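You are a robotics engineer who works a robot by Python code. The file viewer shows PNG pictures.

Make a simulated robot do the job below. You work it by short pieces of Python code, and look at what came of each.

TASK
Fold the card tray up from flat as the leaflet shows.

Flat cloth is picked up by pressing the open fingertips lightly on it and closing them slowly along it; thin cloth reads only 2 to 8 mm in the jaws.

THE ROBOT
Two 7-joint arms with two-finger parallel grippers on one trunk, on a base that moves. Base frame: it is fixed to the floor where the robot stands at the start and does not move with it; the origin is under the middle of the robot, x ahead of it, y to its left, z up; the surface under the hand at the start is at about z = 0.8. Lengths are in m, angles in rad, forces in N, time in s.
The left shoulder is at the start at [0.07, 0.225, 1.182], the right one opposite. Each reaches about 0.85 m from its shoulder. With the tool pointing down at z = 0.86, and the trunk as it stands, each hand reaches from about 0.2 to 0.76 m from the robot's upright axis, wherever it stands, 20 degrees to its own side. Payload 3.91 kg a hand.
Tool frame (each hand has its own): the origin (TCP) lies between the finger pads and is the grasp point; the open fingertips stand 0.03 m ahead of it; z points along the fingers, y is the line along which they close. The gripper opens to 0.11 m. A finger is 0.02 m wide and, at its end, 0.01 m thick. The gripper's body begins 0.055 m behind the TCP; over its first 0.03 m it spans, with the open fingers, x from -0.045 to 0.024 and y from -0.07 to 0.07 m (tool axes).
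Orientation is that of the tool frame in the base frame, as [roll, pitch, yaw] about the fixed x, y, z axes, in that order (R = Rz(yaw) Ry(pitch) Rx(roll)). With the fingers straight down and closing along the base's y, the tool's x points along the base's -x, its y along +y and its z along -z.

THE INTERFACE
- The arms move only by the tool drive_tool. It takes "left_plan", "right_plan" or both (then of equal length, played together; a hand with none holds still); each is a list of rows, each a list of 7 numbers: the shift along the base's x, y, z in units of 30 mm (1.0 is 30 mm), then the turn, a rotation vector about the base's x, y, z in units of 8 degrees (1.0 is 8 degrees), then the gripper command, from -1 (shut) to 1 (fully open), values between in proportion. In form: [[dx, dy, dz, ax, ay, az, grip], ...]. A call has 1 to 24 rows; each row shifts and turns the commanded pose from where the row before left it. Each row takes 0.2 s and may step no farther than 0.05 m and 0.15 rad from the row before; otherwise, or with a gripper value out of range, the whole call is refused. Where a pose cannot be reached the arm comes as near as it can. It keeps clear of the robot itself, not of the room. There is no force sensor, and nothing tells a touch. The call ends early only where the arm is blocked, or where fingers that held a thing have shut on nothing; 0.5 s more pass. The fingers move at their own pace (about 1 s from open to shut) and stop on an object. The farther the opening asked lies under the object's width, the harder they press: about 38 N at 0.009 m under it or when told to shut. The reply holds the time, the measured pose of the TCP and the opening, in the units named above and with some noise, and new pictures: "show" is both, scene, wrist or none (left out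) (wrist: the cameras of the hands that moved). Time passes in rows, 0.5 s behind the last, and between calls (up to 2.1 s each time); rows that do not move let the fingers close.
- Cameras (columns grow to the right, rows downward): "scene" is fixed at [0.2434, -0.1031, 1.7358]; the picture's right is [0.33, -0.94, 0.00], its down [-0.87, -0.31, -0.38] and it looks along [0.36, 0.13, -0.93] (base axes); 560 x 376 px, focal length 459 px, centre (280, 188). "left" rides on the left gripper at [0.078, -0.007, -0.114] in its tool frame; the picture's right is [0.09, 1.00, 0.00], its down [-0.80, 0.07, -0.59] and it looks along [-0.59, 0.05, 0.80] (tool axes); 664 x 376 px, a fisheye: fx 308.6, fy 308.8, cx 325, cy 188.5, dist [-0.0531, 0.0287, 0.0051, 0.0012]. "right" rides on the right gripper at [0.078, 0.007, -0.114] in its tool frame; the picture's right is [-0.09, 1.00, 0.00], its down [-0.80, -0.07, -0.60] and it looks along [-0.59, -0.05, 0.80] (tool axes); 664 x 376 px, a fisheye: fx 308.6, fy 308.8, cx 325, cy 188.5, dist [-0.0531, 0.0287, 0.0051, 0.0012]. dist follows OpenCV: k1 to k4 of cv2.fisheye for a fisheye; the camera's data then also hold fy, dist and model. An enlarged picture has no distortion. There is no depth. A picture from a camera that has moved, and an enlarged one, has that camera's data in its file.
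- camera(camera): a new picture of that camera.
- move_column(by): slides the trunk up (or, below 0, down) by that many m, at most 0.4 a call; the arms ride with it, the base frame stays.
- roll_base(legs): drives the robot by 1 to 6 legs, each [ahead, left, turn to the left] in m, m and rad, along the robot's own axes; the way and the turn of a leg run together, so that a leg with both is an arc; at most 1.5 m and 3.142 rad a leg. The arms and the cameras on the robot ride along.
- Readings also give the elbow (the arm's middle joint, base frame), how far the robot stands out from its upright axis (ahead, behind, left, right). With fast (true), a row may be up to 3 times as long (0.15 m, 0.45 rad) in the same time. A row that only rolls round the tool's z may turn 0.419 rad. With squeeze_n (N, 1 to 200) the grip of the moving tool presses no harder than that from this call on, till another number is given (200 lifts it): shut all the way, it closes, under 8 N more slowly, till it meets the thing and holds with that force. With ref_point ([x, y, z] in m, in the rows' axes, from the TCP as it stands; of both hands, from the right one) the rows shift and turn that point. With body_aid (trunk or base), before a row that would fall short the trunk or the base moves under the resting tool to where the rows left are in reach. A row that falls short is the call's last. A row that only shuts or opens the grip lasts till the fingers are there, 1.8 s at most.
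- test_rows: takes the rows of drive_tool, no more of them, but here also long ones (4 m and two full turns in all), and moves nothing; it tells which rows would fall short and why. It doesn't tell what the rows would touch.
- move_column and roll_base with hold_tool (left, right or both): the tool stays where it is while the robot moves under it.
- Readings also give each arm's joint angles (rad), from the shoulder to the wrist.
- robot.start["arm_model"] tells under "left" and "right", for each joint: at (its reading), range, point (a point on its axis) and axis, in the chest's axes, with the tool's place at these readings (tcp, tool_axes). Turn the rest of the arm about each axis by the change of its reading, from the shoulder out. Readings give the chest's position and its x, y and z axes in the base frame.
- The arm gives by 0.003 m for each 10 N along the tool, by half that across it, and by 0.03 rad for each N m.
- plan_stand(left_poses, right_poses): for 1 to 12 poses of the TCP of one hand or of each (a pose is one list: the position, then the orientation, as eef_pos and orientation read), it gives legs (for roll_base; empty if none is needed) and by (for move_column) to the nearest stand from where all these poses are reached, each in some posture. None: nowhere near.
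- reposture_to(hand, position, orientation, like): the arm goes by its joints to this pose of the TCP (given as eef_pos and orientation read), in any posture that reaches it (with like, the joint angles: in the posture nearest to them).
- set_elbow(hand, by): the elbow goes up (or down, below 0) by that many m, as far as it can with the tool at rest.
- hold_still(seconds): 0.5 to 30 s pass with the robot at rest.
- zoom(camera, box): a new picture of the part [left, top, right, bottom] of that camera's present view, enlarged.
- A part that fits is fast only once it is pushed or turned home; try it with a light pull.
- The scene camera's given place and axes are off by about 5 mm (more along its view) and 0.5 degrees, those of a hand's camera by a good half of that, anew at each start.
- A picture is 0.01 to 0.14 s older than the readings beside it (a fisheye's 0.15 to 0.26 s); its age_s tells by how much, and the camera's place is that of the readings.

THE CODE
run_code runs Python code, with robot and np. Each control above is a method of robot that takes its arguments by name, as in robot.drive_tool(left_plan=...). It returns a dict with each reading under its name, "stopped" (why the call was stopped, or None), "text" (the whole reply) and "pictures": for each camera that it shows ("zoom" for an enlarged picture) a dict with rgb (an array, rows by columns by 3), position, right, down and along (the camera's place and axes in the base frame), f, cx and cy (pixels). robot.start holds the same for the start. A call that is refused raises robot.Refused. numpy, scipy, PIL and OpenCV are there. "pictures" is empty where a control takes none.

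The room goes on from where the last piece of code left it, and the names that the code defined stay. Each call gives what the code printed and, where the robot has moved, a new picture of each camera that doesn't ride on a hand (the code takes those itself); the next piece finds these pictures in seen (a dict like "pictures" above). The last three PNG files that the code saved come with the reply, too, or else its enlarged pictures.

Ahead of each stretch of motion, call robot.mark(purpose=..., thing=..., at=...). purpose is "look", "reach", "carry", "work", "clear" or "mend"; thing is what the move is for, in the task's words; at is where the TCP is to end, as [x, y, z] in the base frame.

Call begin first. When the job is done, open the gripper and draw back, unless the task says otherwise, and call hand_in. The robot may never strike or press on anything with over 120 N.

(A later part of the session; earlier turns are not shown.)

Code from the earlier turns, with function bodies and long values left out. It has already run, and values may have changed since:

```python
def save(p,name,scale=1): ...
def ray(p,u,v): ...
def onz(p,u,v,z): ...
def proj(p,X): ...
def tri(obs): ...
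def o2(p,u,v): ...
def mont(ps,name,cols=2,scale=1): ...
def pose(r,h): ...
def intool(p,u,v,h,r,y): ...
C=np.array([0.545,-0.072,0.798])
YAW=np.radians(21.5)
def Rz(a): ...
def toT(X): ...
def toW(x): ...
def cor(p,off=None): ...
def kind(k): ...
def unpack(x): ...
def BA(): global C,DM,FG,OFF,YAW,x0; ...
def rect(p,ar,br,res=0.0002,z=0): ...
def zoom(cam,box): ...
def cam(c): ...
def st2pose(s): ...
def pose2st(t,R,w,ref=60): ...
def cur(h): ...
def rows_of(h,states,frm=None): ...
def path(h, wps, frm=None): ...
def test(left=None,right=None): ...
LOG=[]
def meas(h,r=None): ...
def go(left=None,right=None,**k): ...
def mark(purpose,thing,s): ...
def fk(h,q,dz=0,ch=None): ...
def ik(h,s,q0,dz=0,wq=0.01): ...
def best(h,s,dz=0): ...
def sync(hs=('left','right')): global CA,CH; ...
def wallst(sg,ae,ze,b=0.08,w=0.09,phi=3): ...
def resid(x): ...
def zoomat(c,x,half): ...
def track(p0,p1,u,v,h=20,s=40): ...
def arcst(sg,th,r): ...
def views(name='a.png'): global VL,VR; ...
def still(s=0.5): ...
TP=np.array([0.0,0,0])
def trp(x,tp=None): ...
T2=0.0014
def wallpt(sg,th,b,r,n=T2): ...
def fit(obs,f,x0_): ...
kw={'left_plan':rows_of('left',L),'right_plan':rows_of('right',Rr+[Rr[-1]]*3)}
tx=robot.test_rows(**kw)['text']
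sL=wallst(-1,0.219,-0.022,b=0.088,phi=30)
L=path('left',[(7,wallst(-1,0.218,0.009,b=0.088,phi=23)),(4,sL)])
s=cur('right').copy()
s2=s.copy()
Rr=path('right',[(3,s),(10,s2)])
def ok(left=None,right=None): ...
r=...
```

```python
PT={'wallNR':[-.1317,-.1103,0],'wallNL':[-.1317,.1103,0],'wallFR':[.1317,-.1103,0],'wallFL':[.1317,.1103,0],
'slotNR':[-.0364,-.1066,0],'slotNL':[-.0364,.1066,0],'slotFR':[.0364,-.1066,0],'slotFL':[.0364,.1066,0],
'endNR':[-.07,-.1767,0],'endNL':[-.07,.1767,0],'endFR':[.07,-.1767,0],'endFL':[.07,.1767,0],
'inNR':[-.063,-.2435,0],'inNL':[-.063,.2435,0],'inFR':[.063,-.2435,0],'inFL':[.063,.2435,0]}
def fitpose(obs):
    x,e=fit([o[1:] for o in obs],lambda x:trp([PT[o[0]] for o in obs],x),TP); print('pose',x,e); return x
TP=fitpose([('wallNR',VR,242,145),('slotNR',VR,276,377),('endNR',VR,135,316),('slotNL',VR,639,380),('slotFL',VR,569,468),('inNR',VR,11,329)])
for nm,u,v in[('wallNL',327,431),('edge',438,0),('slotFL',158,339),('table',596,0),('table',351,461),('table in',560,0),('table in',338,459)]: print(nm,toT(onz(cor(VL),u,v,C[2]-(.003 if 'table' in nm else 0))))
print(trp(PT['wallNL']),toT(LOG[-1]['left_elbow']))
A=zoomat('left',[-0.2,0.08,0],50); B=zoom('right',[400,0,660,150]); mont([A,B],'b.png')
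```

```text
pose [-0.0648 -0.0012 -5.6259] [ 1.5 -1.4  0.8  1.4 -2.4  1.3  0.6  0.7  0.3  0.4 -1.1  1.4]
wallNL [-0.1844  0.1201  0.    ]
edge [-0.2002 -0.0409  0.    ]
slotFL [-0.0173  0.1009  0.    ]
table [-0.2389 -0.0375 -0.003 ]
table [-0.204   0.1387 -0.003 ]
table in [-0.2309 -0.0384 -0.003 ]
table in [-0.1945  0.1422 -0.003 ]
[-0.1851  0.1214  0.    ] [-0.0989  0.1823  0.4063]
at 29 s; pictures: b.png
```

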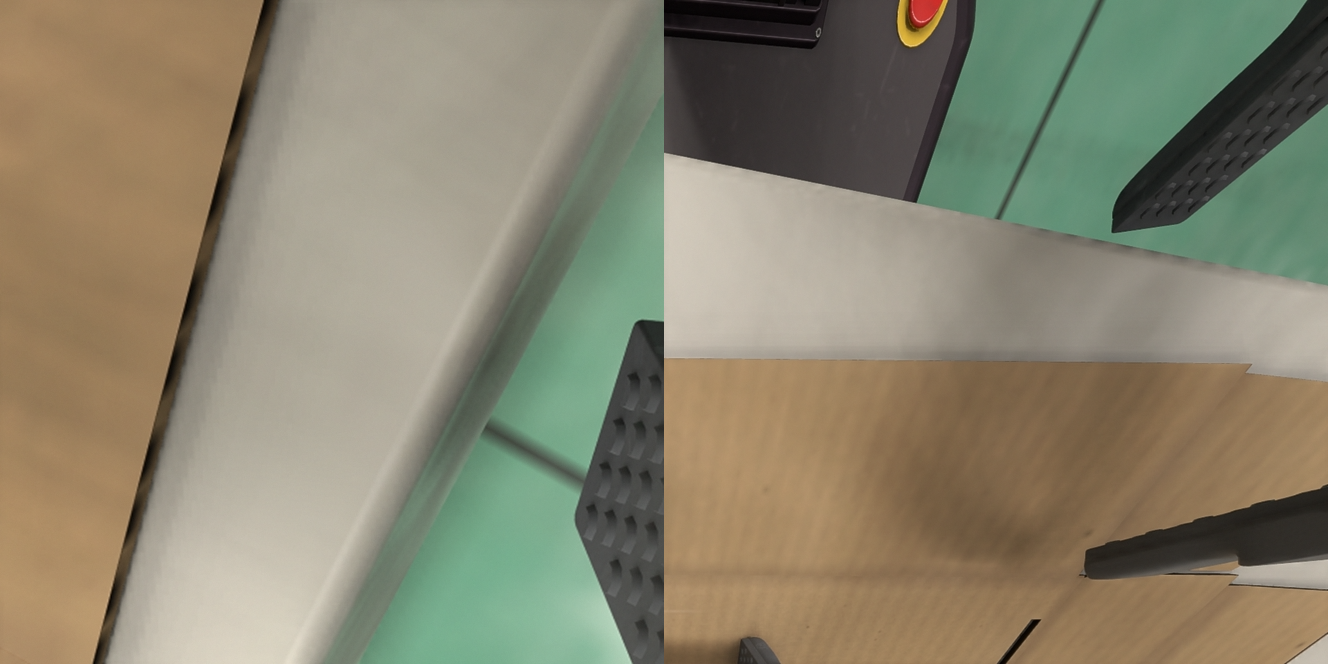

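```python
s=cur('right').copy(); s[2]=-0.008; s[0]-=0.003; s2=s.copy(); s2[0]-=0.042; s2[3]=2
Rr=path('right',[(2,s),(8,s2)])
mark('carry','card tray blank',s2)
if ok(None,Rr):
    r=go(right=Rr); views()
```

```text
every row is in reach
t 31.1 chest [0.0959, -0.1871, 1.3028]
left cmd [ -0.18     0.088    0.0005  90.     -30.       0.       0.09  ] 
   meas-cmd [-0.0006  0.0017  0.0006  0.0886  0.0005 -0.1064 -0.0013] q [1.302, -0.15, -2.395, 1.981, -1.429, -0.913, -0.597]
right cmd [-0.1443 -0.079  -0.008   2.      0.     -0.      0.11  ] 
   meas-cmd [ 0.0057 -0.0002  0.0072 -0.2464 -0.8601  0.0076 -0.0002] q [1.337, 0.504, -2.04, 1.874, -1.054, -0.382, 2.724]
at 31 s; pictures: scene, a.png
```

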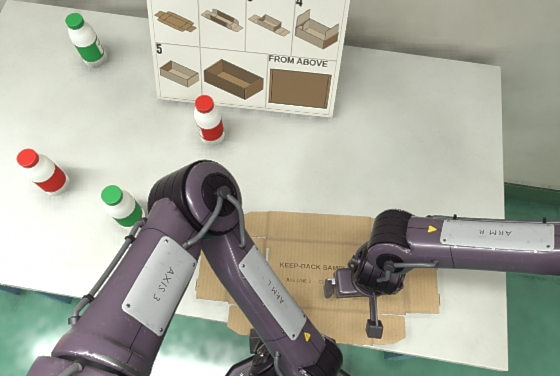

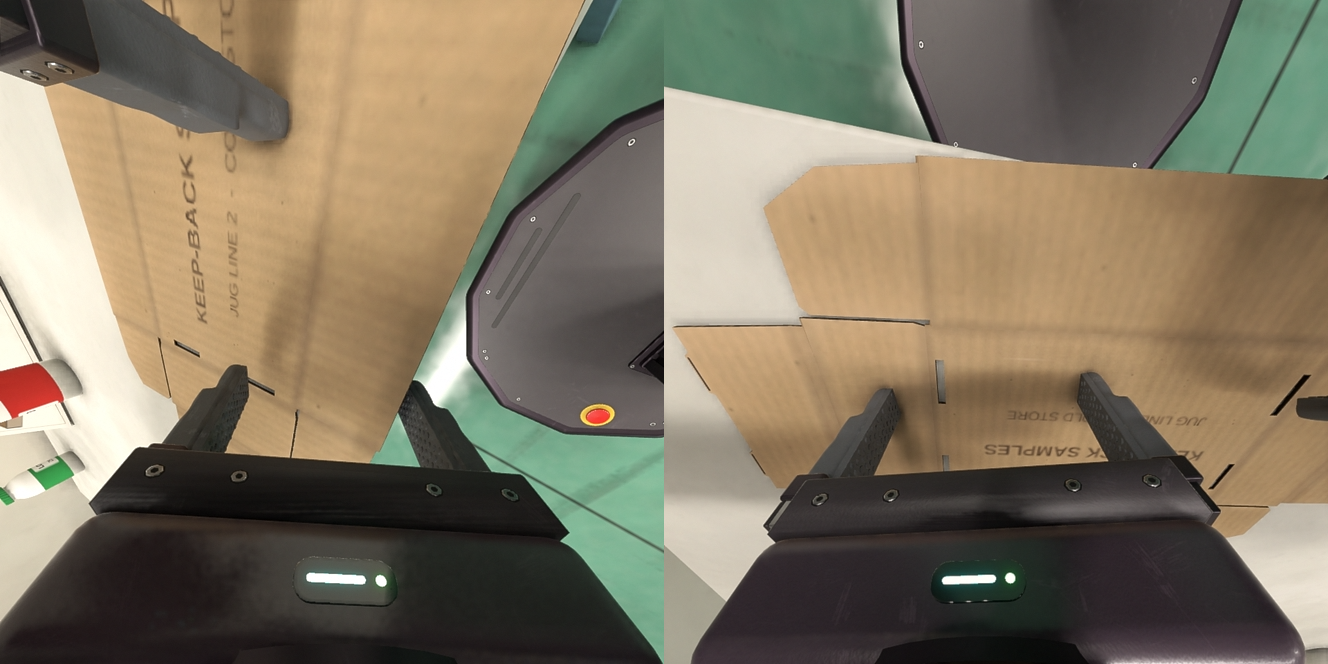

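```python
C0,YAW0=C.copy(),YAW
def rebase(tp):
    global C,YAW,TP
    C=toW([tp[0],tp[1],0]); YAW=YAW+np.radians(tp[2]); TP=np.zeros(3)
    print('tray now',C,np.degrees(YAW),'from start',(C-C0)@Rz(YAW0))
tp=fitpose([('wallNR',VR,252,155),('slotNR',VR,277,382),('endNR',VR,137,318),('slotNL',VR,626.5,395),('slotFL',VR,557,476),('inNR',VR,9,326)])
rebase(tp); print(cur('left'),cur('right'))
def edgest(sg,th,phi,d,b=0.08,w=0.09):
    q=wallpt(1,th,0,0.0627,-T2); f=np.radians(phi); return wallst(sg,q[0]-d*np.sin(f),q[2]-d*np.cos(f),b=b,w=w,phi=phi)
print(edgest(-1,0,30,0.021))
L=path('left',[(3,edgest(-1,15,28,0.021)),(2,edgest(-1,32,23,0.021)),(2,edgest(-1,50,16,0.021)),(2,edgest(-1,69,8,0.022)),(3,edgest(-1,90,0,0.026))])
mark('work','card tray: near long wall',L[-1])
if ok(L):
    r=go(left=L); views()
```

```text
pose [-0.1023 -0.0033 -5.5463] [ 1.  -1.1  0.3  1.1 -2.2  0.7  0.8  1.1  0.9  1.2 -0.7  1.2]
tray now [ 0.4541 -0.1169  0.804 ] 16.282354331023335 from start [-0.1023 -0.0033  0.    ]
[ -0.0862   0.0834   0.0005  95.5463 -29.8596  -2.8995   0.09  ] [-0.0345 -0.0794 -0.008   7.5463  0.     -0.      0.11  ]
[np.float64(-0.08222885682970027), 0.08, np.float64(0.001513466520526783), 90, -30, 0, 0.09]
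every row is in reach
t 33.9 chest [0.0954, -0.1869, 1.3027]
left cmd [-0.0254  0.08    0.0353 90.      0.     -0.      0.09  ] 
   meas-cmd [-0.0031  0.      0.0026 -0.2509  0.2051 -0.1728 -0.0006] q [1.611, 0.274, -2.224, 1.936, -0.953, -0.178, -1.513]
right cmd [-0.0345 -0.0794 -0.008   7.5463  0.     -0.      0.11  ] 
   meas-cmd [ 0.0042  0.0015  0.0078 -0.5901 -0.6297 -0.0426  0.0001] q [1.335, 0.504, -2.039, 1.873, -1.058, -0.377, 2.733]
at 34 s; pictures: scene, a.png
```

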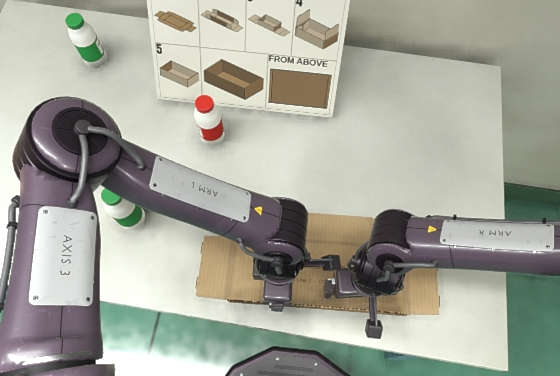

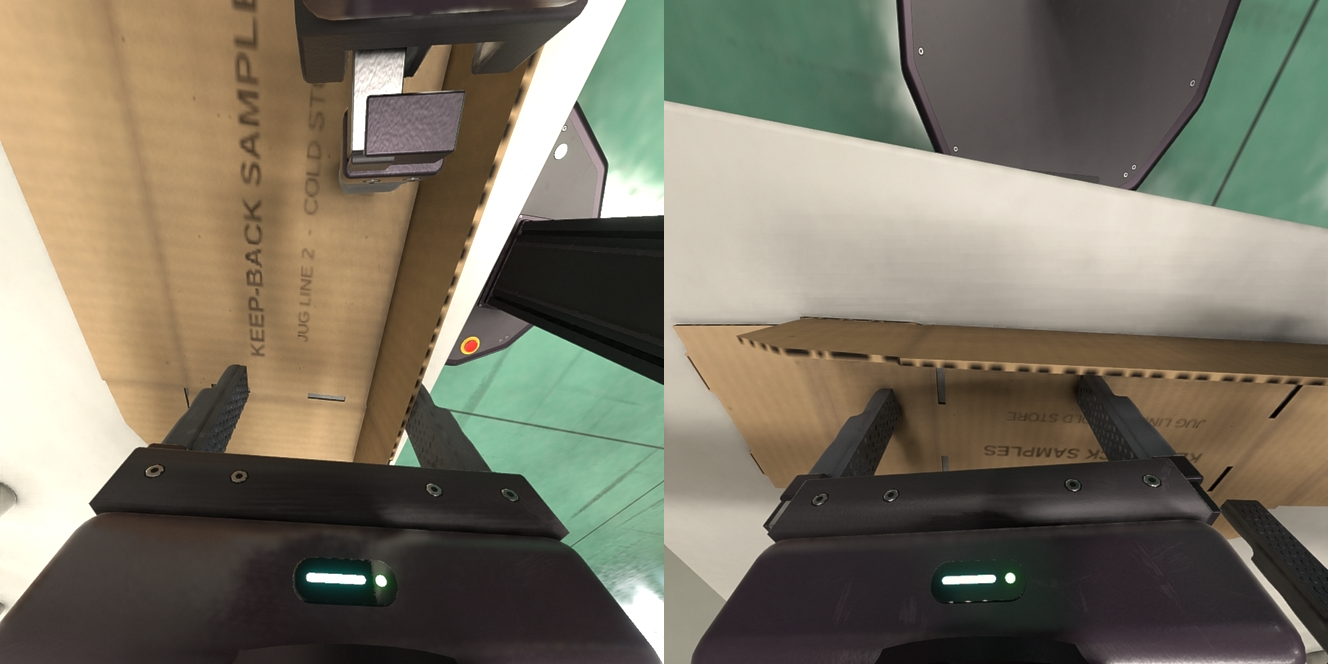

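```python
print(fit([(VR,235,357),(VR,236,364),(VR,137,318),(VR,9,325),(VR,555,479)],lambda x:trp([wallpt(-1,x[3],-.1103,.0627,-T2),wallpt(-1,x[3],-.1103,.0627),PT['endNR'],PT['inNR'],PT['slotFL']],x),[0,0,0,85]))
L=path('left',[(4,[-0.067,0.08,0.026,90,0,0,0.06])]); L+=[L[-1]]
mark('reach','card tray: near long wall',L[-1])
if ok(L):
    r=go(left=L); views()
```

```text
(array([ 0.0019, -0.0013, -1.1541, 83.1811]), array([ 0.3, -0.8,  0.2,  0.8, -1. , -0.1,  0.2,  0.2,  0. ,  0.2]))
every row is in reach
t 34.9 chest [0.0962, -0.1882, 1.3026]
left cmd [-0.067  0.08   0.026 90.     0.    -0.     0.06 ] 
   meas-cmd [-0.0023 -0.0005  0.0017 -0.1365 -0.1484  0.0576  0.0004] q [1.562, 0.255, -2.239, 2.016, -0.953, -0.286, -1.431]
right cmd [-0.0345 -0.0794 -0.008   7.5463  0.     -0.      0.11  ] 
   meas-cmd [ 0.0042  0.0015  0.0078 -0.5901 -0.6297 -0.0426  0.0001] q [1.335, 0.504, -2.039, 1.874, -1.058, -0.377, 2.733]
at 35 s; pictures: scene, a.png
```

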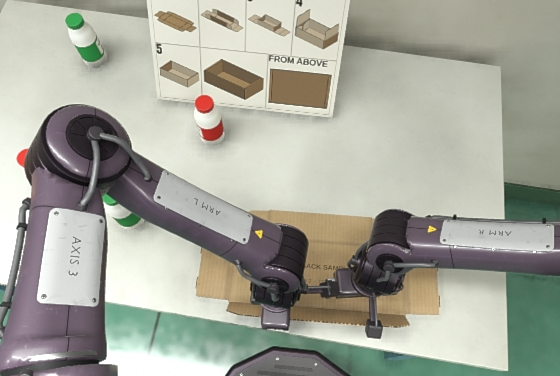

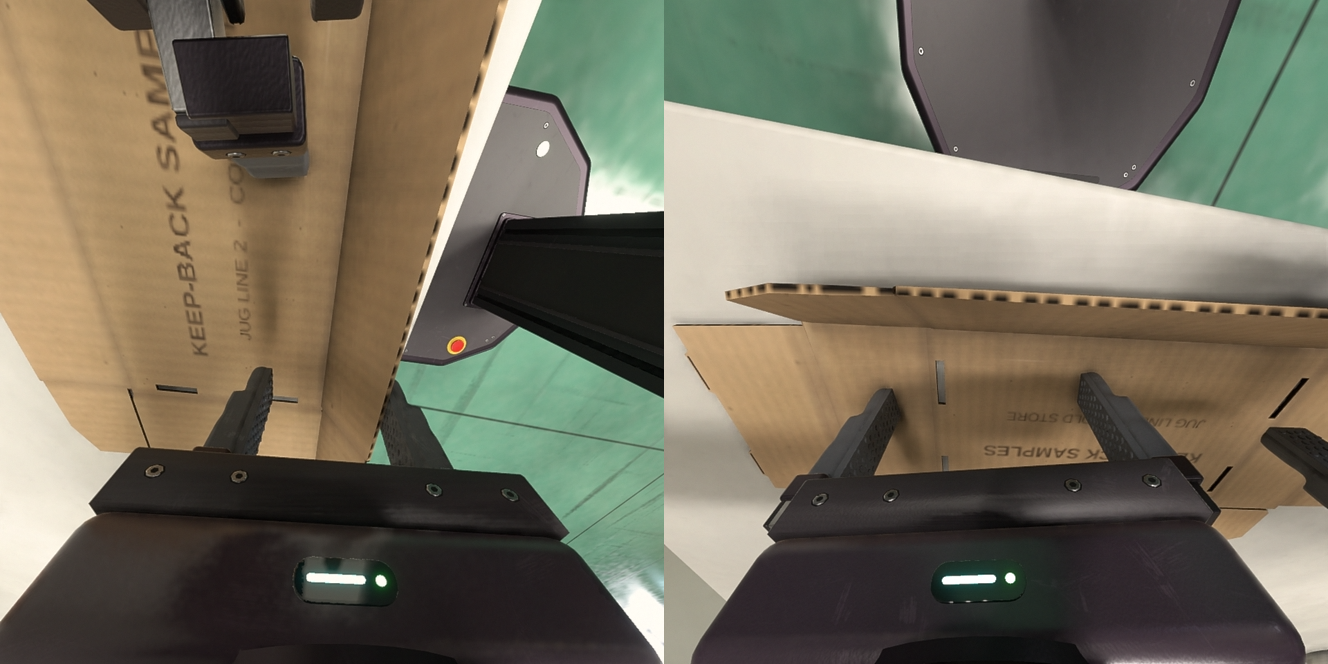

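```python
x,e=fit([(VR,231,286),(VR,232,294),(VR,277,382),(VR,9,325),(VR,555,479),(VR,624.5,398)],lambda x:trp([wallpt(-1,x[3],-.1103,.0627,-T2),wallpt(-1,x[3],-.1103,.0627),PT['slotNR'],PT['inNR'],PT['slotFL'],PT['slotNL']],x),[0,0,0,70]); print(x,e,trp(wallpt(-1,x[3],.08,.0627,-T2),x))
A=zoomat('left',[-0.095,0.08,0.055],40); B=zoomat('right',[-0.095,0.08,0.055],30); mont([A,B],'b.png')
```

```text
[ 0.0014 -0.0012 -1.1219 65.0104] [ 0.2 -1.2 -0.6  1.2  0.5  0.8 -0.  -0.5  0.6 -0.2 -0.   0.5] [-0.0938  0.0807  0.0548]
at 35 s; pictures: b.png
```

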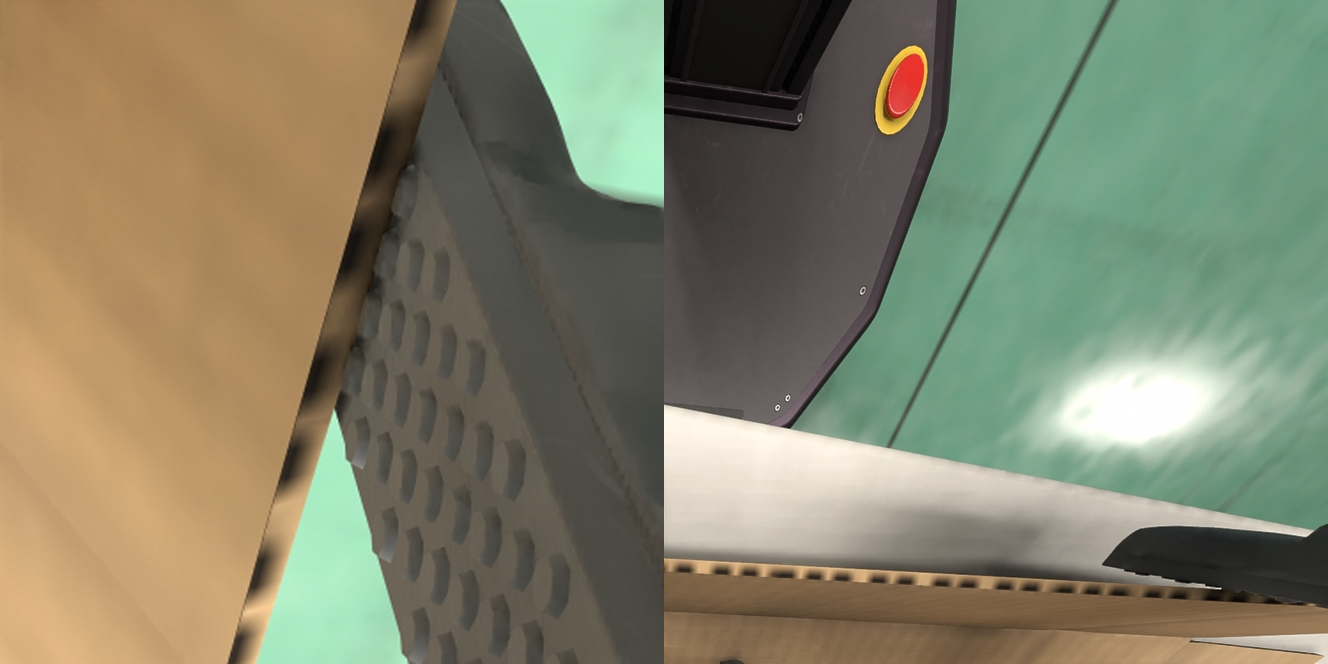

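```python
def tool_ray(p,u,v,h):
    # in the tool frame, with the camera at its mean place on the hand
    q=cor(p); o,d=ray(q,u,v); M=np.stack([p['right'],p['down'],p['along']],1)
    Mt={'left':np.array([[.0872,.9962,0],[-.801,.070,-.594],[-.592,.052,.804]]).T,'right':np.array([[-.0872,.9962,0],[-.801,-.070,-.594],[-.592,-.052,.804]]).T}[h]
    c=np.array([.078,-.007 if h=='left' else .007,-.1135]); return c+Mt@M.T@(o-p['position']),Mt@M.T@d
for u,v in[(336,408),(420,140),(256,662)]:
    o,d=tool_ray(A,u,v,'left'); print('edge',[o+d*(z-o[2])/d[2] for z in(0.0,0.004)])
for u,v in[(337,410),(408,660)]:
    o,d=tool_ray(A,u,v,'left'); print('pad',o+d*(-.0097-o[0])/d[0])
for u,v in[(418,160),(660,620)]:
    o,d=tool_ray(A,u,v,'left'); print('pad',o+d*(.0097-o[0])/d[0])
```

```text
edge [array([-0.0061,  0.0293,  0.    ]), array([-0.009 ,  0.0306,  0.004 ])]
edge [array([0.0122, 0.0297, 0.    ]), array([0.01  , 0.0311, 0.004 ])]
edge [array([-0.0266,  0.0287,  0.    ]), array([-0.0302,  0.0301,  0.004 ])]
pad [-0.0097  0.031   0.0048]
pad [-0.0097  0.031  -0.0177]
pad [0.0097 0.0307 0.0022]
pad [ 0.0097  0.0336 -0.0357]
at 35 s; pictures: none, as the robot has not moved
```

```python
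s=cur('left').copy(); s[6]=0.10
mark('look','card tray: near long wall',s)
r=go(left=[s,s,s]); views()
```

```text
t 37.0 chest [0.097, -0.1875, 1.3063]
left cmd [-0.067  0.08   0.026 90.     0.    -0.     0.1  ] 
   meas-cmd [-0.0006 -0.0013 -0.0001 -0.1365 -0.1484  0.0576 -0.0003] q [1.56, 0.246, -2.25, 2.005, -0.939, -0.286, -1.433]
right cmd [-0.0345 -0.0794 -0.008   7.5463  0.     -0.      0.11  ] 
   meas-cmd [ 0.0039  0.0014  0.0078 -0.5328 -0.5728 -0.0363  0.0001] q [1.328, 0.503, -2.042, 1.866, -1.051, -0.38, 2.724]
at 37 s; pictures: scene, a.png
```

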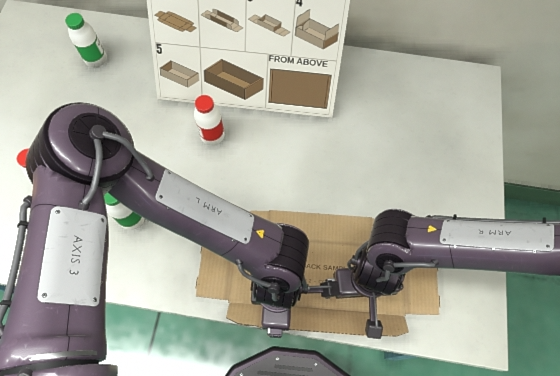

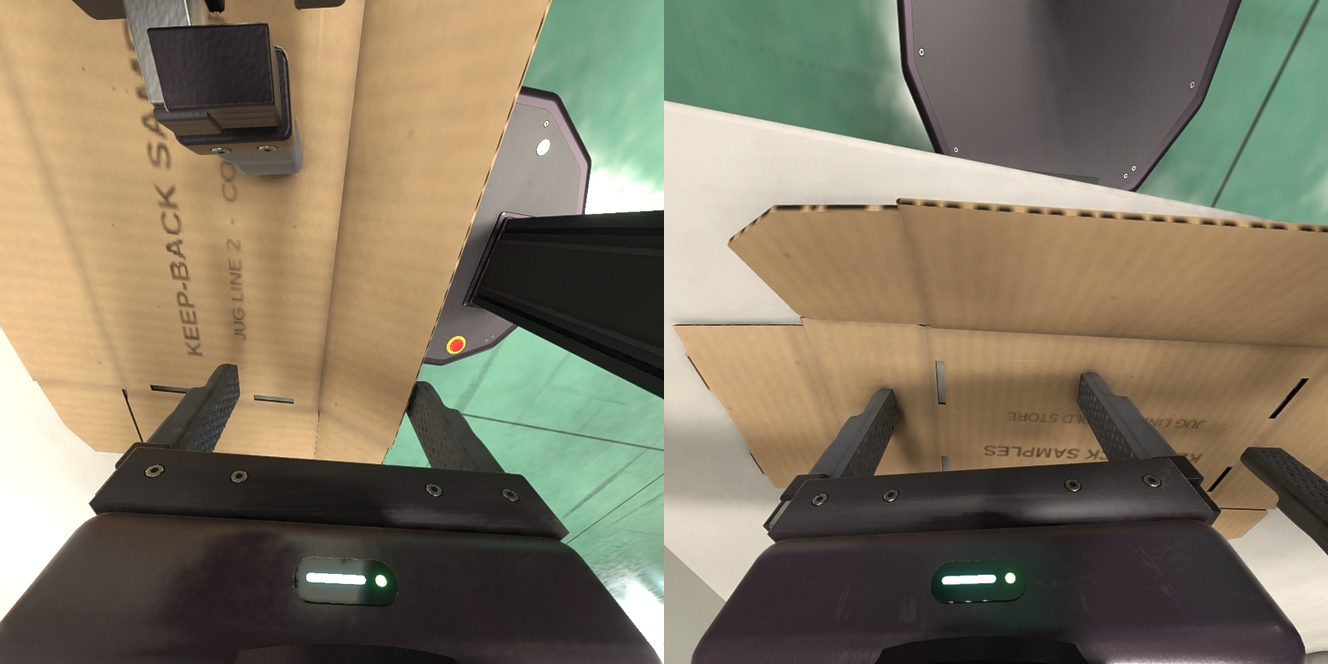

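```python
x,e=fit([(VR,233,199),(VR,234,204),(VR,277,382.5),(VR,9,325),(VR,555,479),(VR,624.5,398)],lambda x:trp([wallpt(-1,x[3],-.1103,.0627,-T2),wallpt(-1,x[3],-.1103,.0627),PT['slotNR'],PT['inNR'],PT['slotFL'],PT['slotNL']],x),[0,0,0,50]); print(x,e,trp(wallpt(-1,x[3],.08,.0627,-T2),x))
A=zoomat('left',[-0.116,0.08,0.035],30); B=zoomat('right',[-0.115,0.08,0.04],20); mont([A,B],'b.png')
```

```text
[ 0.001  -0.0014 -0.9403 41.1216] [ 1.  -1.4 -0.9  1.3 -0.   0.4 -0.2 -0.   0.5 -0.3 -0.3  0.2] [-0.1148  0.0805  0.0388]
at 37 s; pictures: b.png
```

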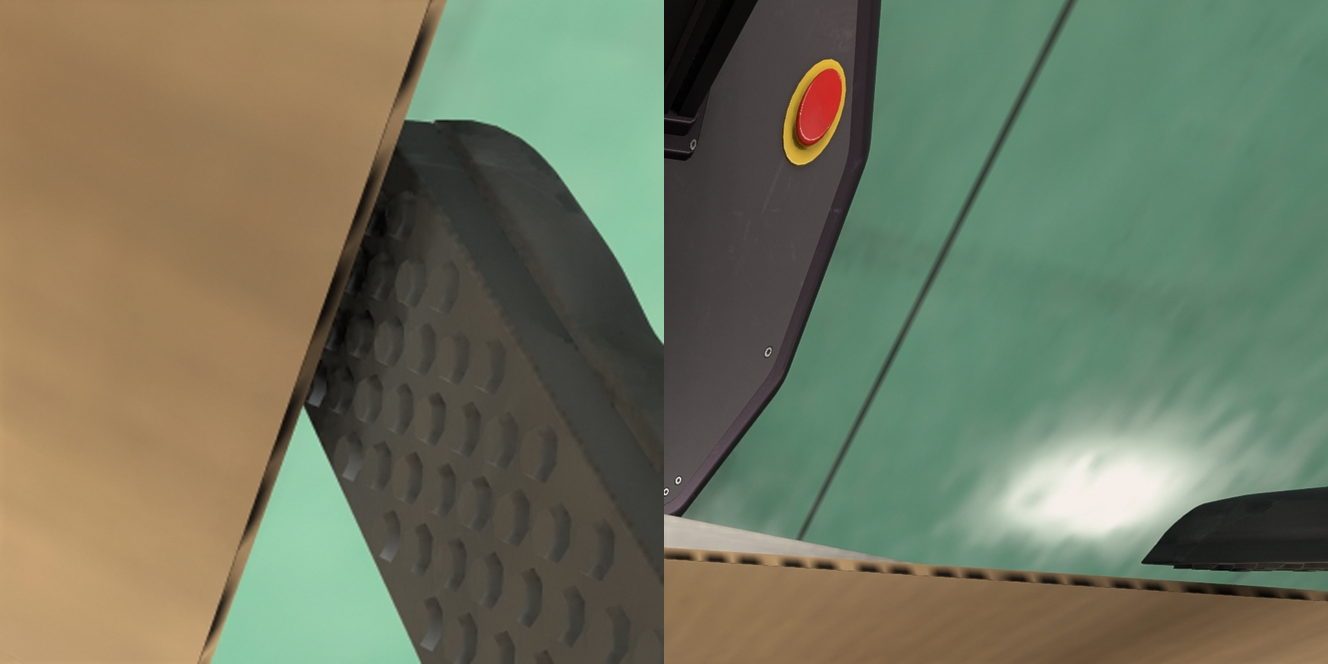

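```python
for u,v in[(304,403),(406,121),(211,662)]:
    o,d=tool_ray(A,u,v,'left'); print('edge',[o+d*(z-o[2])/d[2] for z in(0.015,0.018)])
for u,v in[(305,405),(419,662)]:
    o,d=tool_ray(A,u,v,'left'); print('pad',o+d*(-.0097-o[0])/d[0])
def onplane(p,u,v,ax,val):
    o,d=ray(cor(p),u,v); o=toT(o); d=d@Rz(YAW); return o+d*(val-o[ax])/d[ax]
print(onplane(B,1141-664,563,1,0.069),onplane(B,1260-664,571,1,0.075),onplane(B,1260-664,587,2,0.0388),onplane(B,1327-664,591,2,0.0388),A['age_s'],B['age_s'])
still(1.0); views()
```

```text
edge [array([-0.0036,  0.046 ,  0.015 ]), array([-0.0054,  0.0473,  0.018 ])]
edge [array([0.0155, 0.0464, 0.015 ]), array([0.0141, 0.0477, 0.018 ])]
edge [array([-0.0241,  0.0456,  0.015 ]), array([-0.0264,  0.0469,  0.018 ])]
pad [-0.0097  0.0503  0.0247]
pad [-0.0097  0.0502 -0.0021]
[-0.1182  0.069   0.0275] [-0.117   0.075   0.0415] [-0.1146  0.0825  0.0388] [-0.1144  0.0971  0.0388] 0.191 0.215
t 38.0 chest [0.097, -0.1875, 1.3063] [0.0914, -0.1879, 0.245]
left meas [-0.0676  0.0787  0.0258 89.8635 -0.1484  0.0576  0.0997] 
   meas-cmd [-0.0006 -0.0013 -0.0002 -0.1365 -0.1484  0.0576 -0.0003]
right meas [-0.0305 -0.078  -0.0002  7.0135 -0.5728 -0.0363  0.1101] 
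   meas-cmd [ 0.0039  0.0014  0.0078 -0.5328 -0.5728 -0.0363  0.0001]
at 38 s; pictures: scene, a.png
```

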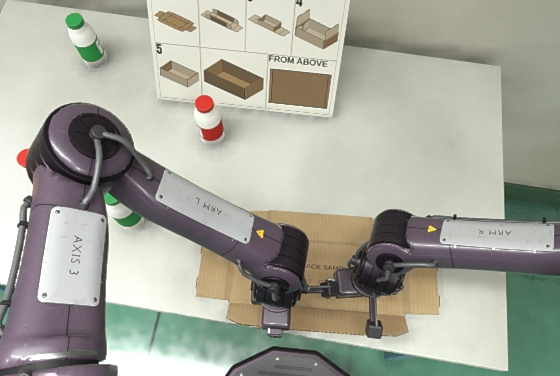

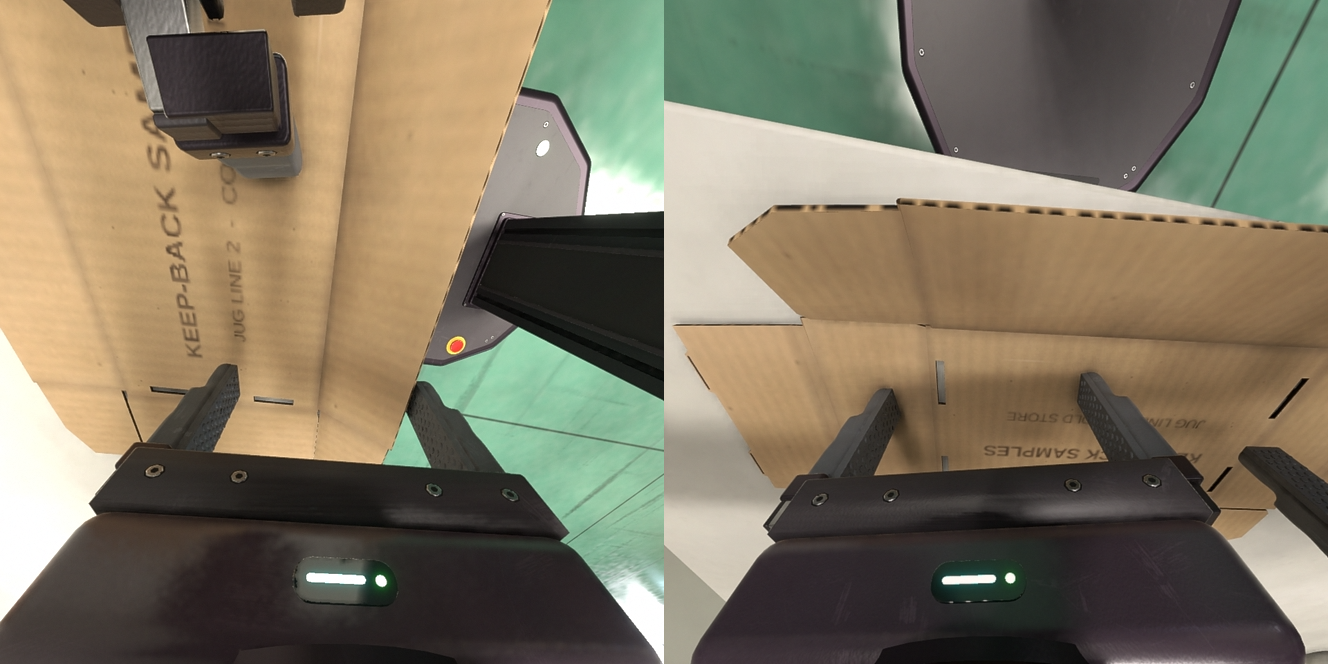

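```python
rebase([0.001,-0.0014,-0.94])
L=path('left',[(3,[-0.0685,0.08,0.038,90,0,0,0.05]),(3,[-0.0685,0.08,0.033,90,0,0,0.02])])+[[-0.0685,0.08,0.033,90,0,0,0.0]]
mark('reach','card tray: near long wall',L[-1])
r=go(left=L)
Rr=path('right',[(3,[-0.025,-0.079,0.012,6,3,0,0.11]),(6,[0.088,-0.08,0.016,0,24,0,0.11]),(4,[0.092,-0.08,-0.003,0,25,0,0.11])])
mark('reach','card tray: far long wall',Rr[-1])
def tilt(al,R=0.1378): 
    a=np.radians(al); return [0.0693-R*np.cos(a),0.08,0.033+R*np.sin(a),90,0,0,0.0]
if ok([cur('left')]*len(Rr)+[tilt(a) for a in range(10,81,10)],Rr):
    r=go(right=Rr); views()
```

```text
tray now [ 0.4555 -0.1179  0.804 ] 15.342354331023335 from start [-0.1014 -0.0048  0.    ]
t 39.9 chest [0.0954, -0.1874, 1.305]
left cmd [-0.0685  0.08    0.033  90.      0.     -0.      0.    ] 
   meas-cmd [ 0.0001 -0.0014  0.002   0.0585  0.0339  0.0573  0.002 ] q [1.58, 0.251, -2.238, 2.018, -0.955, -0.265, -1.436]
right cmd [-0.0342 -0.0786 -0.008   8.4863  0.     -0.      0.11  ] 
   meas-cmd [ 0.0038  0.0015  0.0078 -0.5328 -0.5721 -0.0457  0.0001] q [1.328, 0.501, -2.042, 1.864, -1.051, -0.379, 2.723]
every row is in reach
t 42.8 chest [0.0932, -0.1871, 1.3028]
left cmd [-0.0685  0.08    0.033  90.      0.     -0.      0.    ] 
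   meas-cmd [ 0.0006 -0.0018  0.0039 -0.1137 -0.7216 -0.0559  0.002 ] q [1.587, 0.251, -2.234, 2.028, -0.962, -0.274, -1.429]
right cmd [ 0.092 -0.08  -0.003  0.    25.    -0.     0.11 ] 
   meas-cmd [ 0.0006  0.0002  0.0071 -0.0602  0.0383  0.0055  0.0001] q [1.339, -0.002, -2.171, 0.723, -1.318, 0.574, 2.286]
at 43 s; pictures: scene, a.png
```

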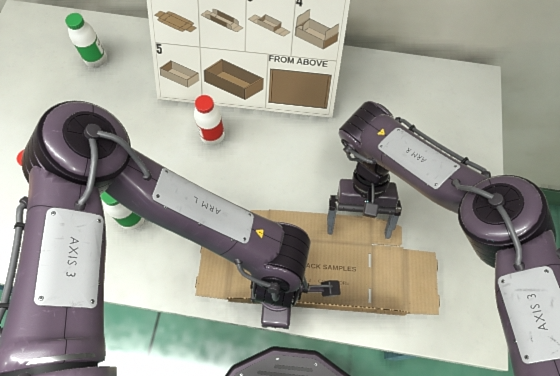

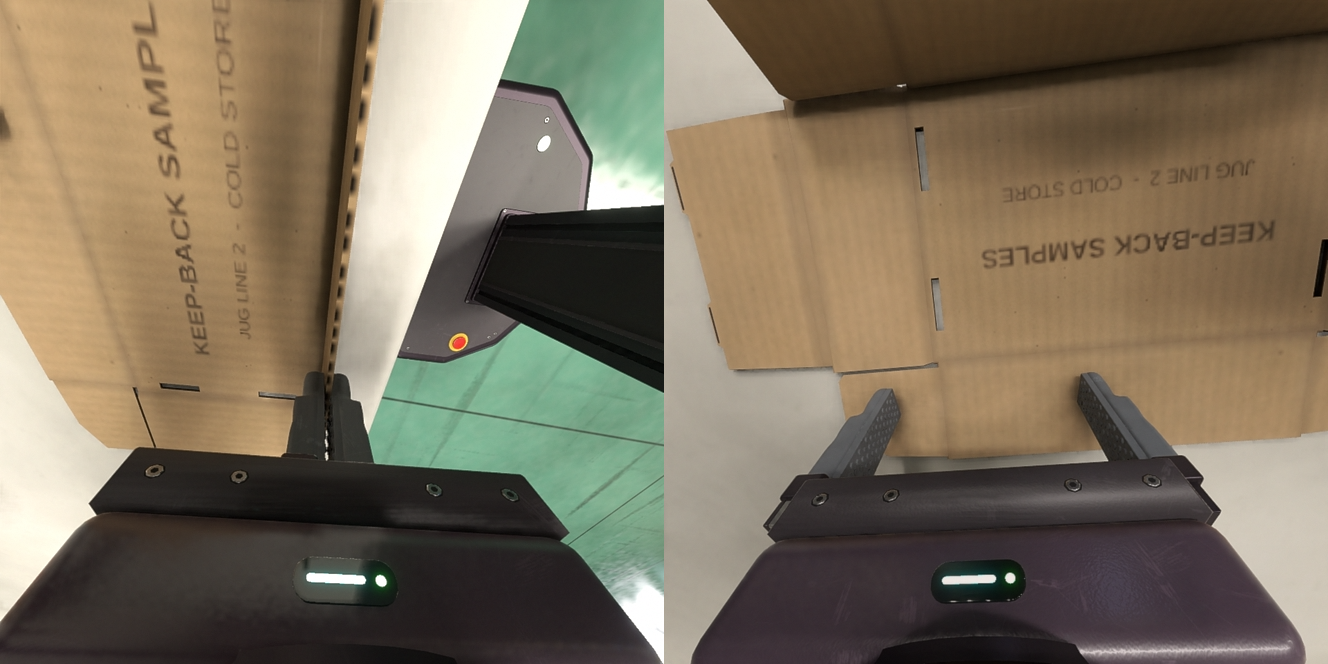

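```python
tp=fitpose([('slotNR',VR,258,159),('slotFR',VR,273,304),('endFR',VR,170,371),('inFR',VR,63,369),('inNR',VR,2,130),('wallFL',VR,636,437)])
tp2=fitpose([('slotFL',VL,180,387.5),('wallFL',VL,49,378)])
if abs(tp[0])<0.005 and abs(tp[2])<1.5:
    L=[tilt(a) for a in(2,7,14,22,31,40,49,58,66,72,76,78)]
    mark('work','card tray: far long wall crease',L[-1])
    r=go(left=L); views()
```

```text
pose [ 0.0011  0.0007 -0.3162] [-0.7 -0.3 -0.7 -0.3 -1.7 -0.1  1.8 -1.2  1.7  1.1 -0.4 -0.1]
pose [-0.0005  0.0033 -1.125 ] [-0.1  0.   0.1 -0.1]
t 45.4 chest [0.0935, -0.1869, 1.3031]
left cmd [ 0.0406  0.08    0.1678 90.      0.     -0.      0.    ] 
   meas-cmd [-0.0006  0.0006  0.0014 -0.2848  0.4345 -0.1168  0.002 ] q [1.89, 0.367, -2.051, 1.927, -1.134, 0.162, -1.599]
right cmd [ 0.092 -0.08  -0.003  0.    25.    -0.     0.11 ] 
   meas-cmd [ 0.0009  0.0003  0.0072 -0.3466  0.2099 -0.1208  0.0001] q [1.337, -0.005, -2.175, 0.712, -1.319, 0.581, 2.285]
at 45 s; pictures: scene, a.png
```

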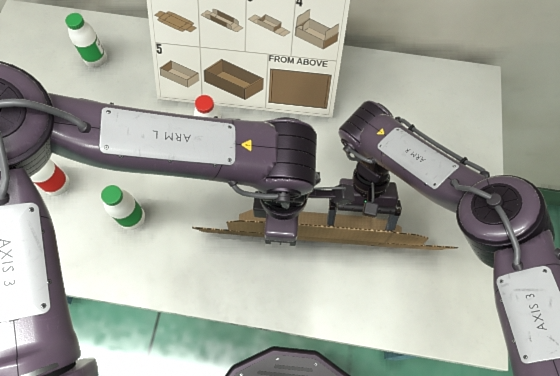

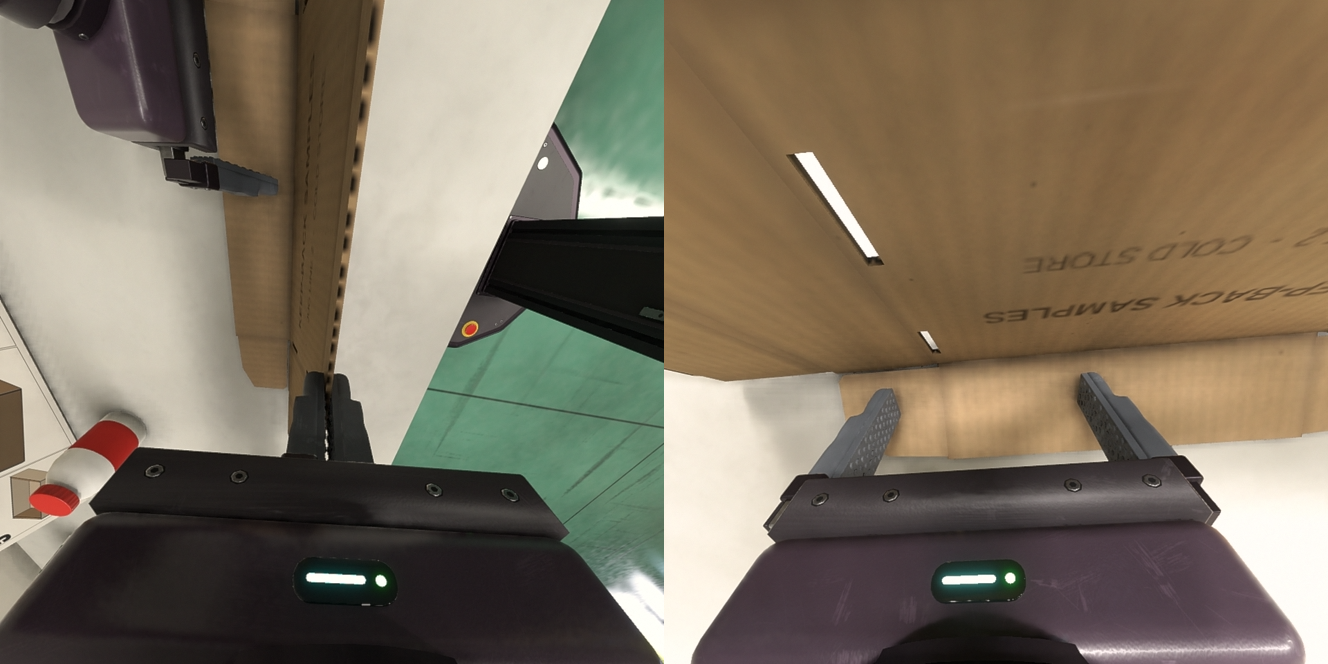

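```python
sEnd=[-0.0685+0.07,0.08,0.032,90,0,0,0]
L=path('left',[(3,tilt(66)),(2,tilt(50)),(2,tilt(38)),(2,tilt(33)),(9,sEnd)])
Rr=[cur('right')]*7+path('right',[(4,[0.088,-0.08,0.04,0,16,0,0.11]),(5,[0.072,-0.08,0.03,0,2,0,0.11]),(5,[0.07,-0.08,-0.009,0,0,0,0.11])])
mark('carry','card tray blank',sEnd)
if ok(L,Rr):
    r=go(left=L,right=Rr); views()
```

```text
every row is in reach
t 49.9 chest [0.0936, -0.1891, 1.3027]
left cmd [ 0.0015  0.08    0.032  90.      0.     -0.      0.    ] 
   meas-cmd [ 0.0006 -0.0019  0.0034  0.0009 -0.7215 -0.0573  0.002 ] q [1.58, 0.297, -2.18, 1.836, -0.979, -0.155, -1.623]
right cmd [ 0.07  -0.08  -0.009  0.     0.    -0.     0.11 ] 
   meas-cmd [ 0.     -0.0017  0.0101 -0.0677  0.      0.034   0.0001] q [1.395, 0.4, -2.03, 1.532, -1.038, -0.145, 2.679]
at 50 s; pictures: scene, a.png
```

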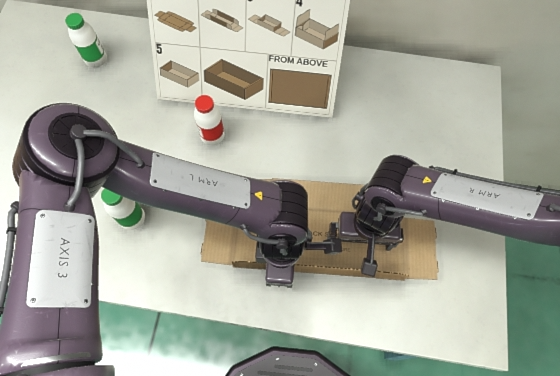

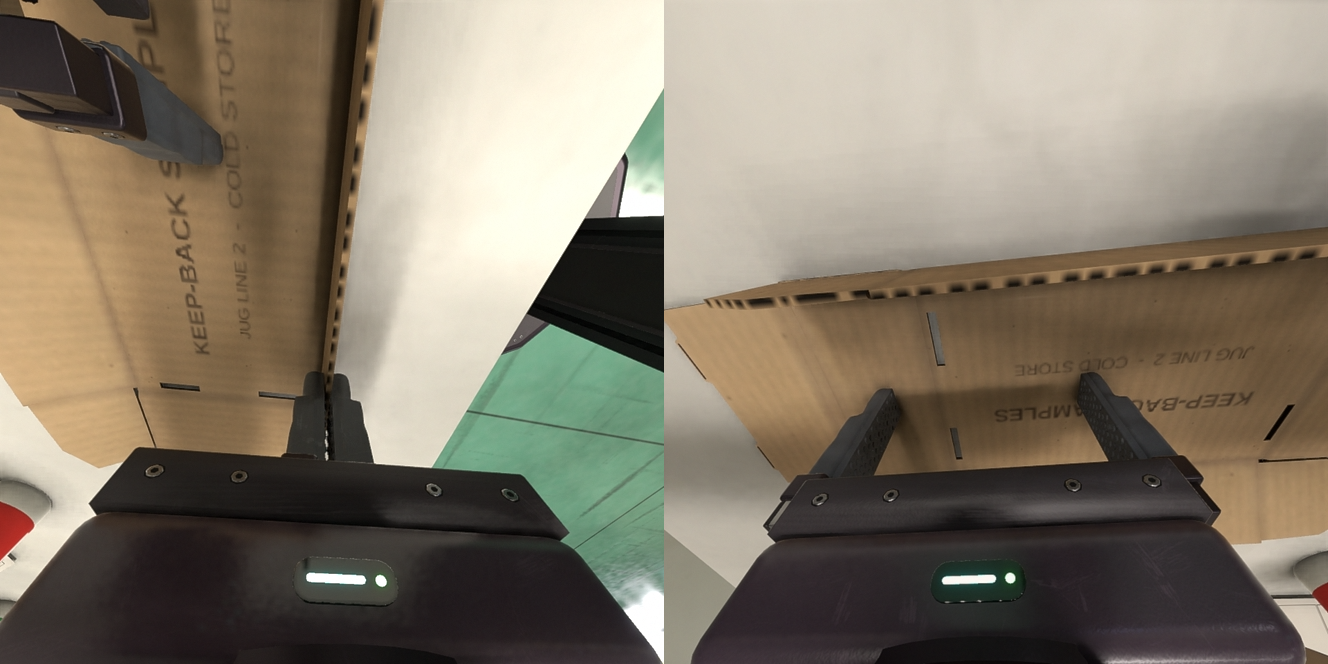

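```python
TP=np.array([0.07,0,0])
tp=fitpose([('slotNR',VR,271.5,339),('slotFR',VR,292.5,443),('slotFL',VR,615,422),('slotFL',VL,180,387)])
rebase(tp)
print(fit([(VL,24,406)],lambda x:[wallpt(1,x[0],.1103,.0627)],[30]), fit([(VR,597,543)],lambda x:[wallpt(1,x[0],.1103,.0627)],[30]))
print(cur('left'),cur('right'))
A=zoom('scene',[190,165,330,259]); B=zoom('left',[20,60,300,300]); mont([A,B],'b.png')
```

```text
pose [ 0.0713  0.0002 -0.0909] [ 0.1 -0.2 -0.5  0.4  0.6 -0.2 -0.5 -0.2]
tray now [ 0.5242 -0.0989  0.804 ] 15.25143238747974 from start [-0.0306 -0.0127  0.    ]
(array([33.7101]), array([-1. , -0.3])) (array([33.8168]), array([ 0.6, -1.4]))
[-0.0699  0.0797  0.032  90.0909  0.     -0.      0.    ] [-0.0011 -0.0802 -0.009   0.0909  0.     -0.      0.11  ]
at 50 s; pictures: b.png
```

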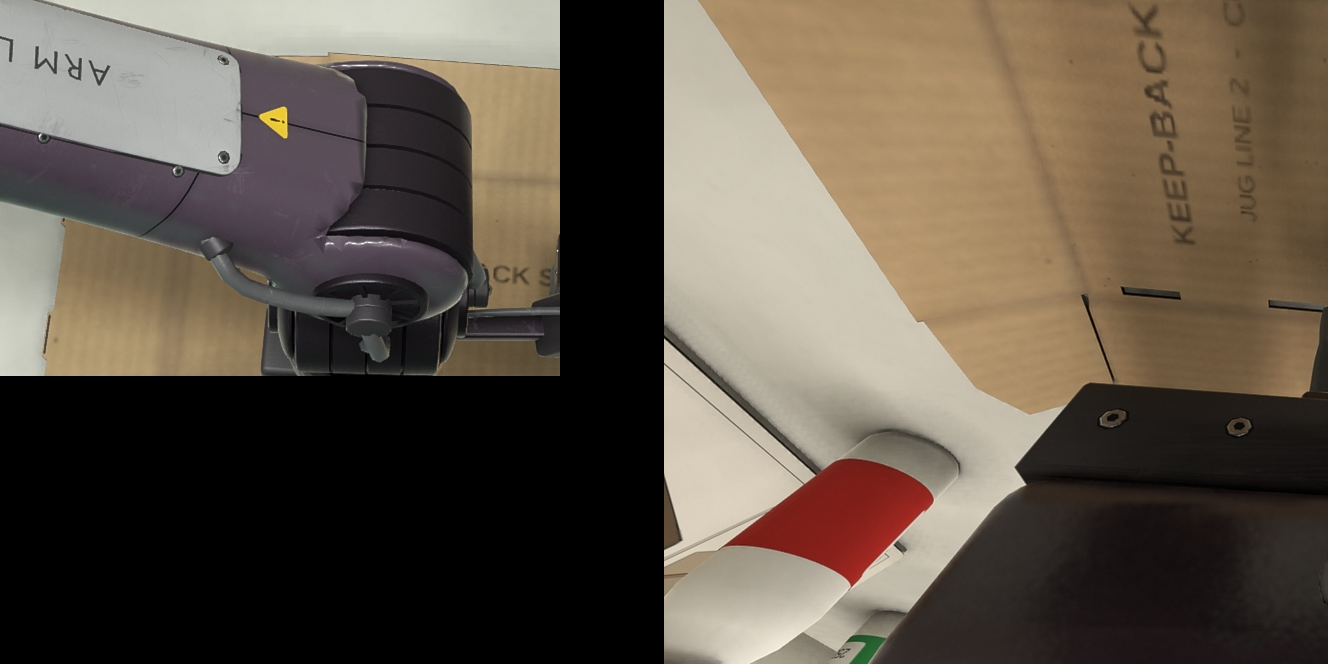

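```python
def facest(sg,th,r,b=0.076,w=0.03):
    q=wallpt(1,th,0,r,-T2); return wallst(sg,q[0],q[2],b=b,w=w,phi=0)
s=cur('left').copy(); s[6]=0.03
L=[s]+path('left',[(4,facest(-1,98,0.047)),(2,facest(-1,116,0.05)),(3,facest(-1,137,0.05))],frm=s); L+=[L[-1]]
mark('work','card tray: near long wall',L[-1])
if ok(L):
    r=go(left=L); views('b.png'); VRo,VLo=VR,VL
    L=path('left',[(3,facest(-1,112,0.058)),(3,wallst(-1,0.05,0.074,b=0.076,w=0.03,phi=0))]); L+=[L[-1]]
    mark('clear','card tray: near long wall',L[-1])
    r=go(left=L); views()
```

```text
every row is in reach
t 53.0 chest [0.094, -0.1875, 1.3026]
left cmd [-0.0184  0.076   0.0337 90.      0.     -0.      0.03  ] 
   meas-cmd [-0.0016 -0.0008  0.0028 -0.1942  0.1482 -0.1151  0.0002] q [1.585, 0.264, -2.168, 1.663, -0.979, -0.038, -1.738]
right cmd [-0.0011 -0.0802 -0.009   0.0909  0.     -0.      0.11  ] 
   meas-cmd [ 0.0023 -0.0014  0.0085 -0.8125 -0.2296 -0.0311  0.0001] q [1.393, 0.4, -2.026, 1.531, -1.038, -0.148, 2.691]
t 54.5 chest [0.0945, -0.1886, 1.3023]
left cmd [-0.035  0.076  0.074 90.     0.    -0.     0.03 ] 
   meas-cmd [-0.0017 -0.0001  0.001   0.0349 -0.034   0.0573  0.    ] q [1.662, 0.314, -2.119, 1.806, -1.045, -0.037, -1.658]
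right cmd [-0.0011 -0.0802 -0.009   0.0909  0.     -0.      0.11  ] 
   meas-cmd [ 0.0023 -0.0015  0.0085 -0.6979 -0.1149 -0.0327  0.0001] q [1.393, 0.4, -2.025, 1.532, -1.038, -0.148, 2.691]
at 55 s; pictures: scene, b.png, a.png
```

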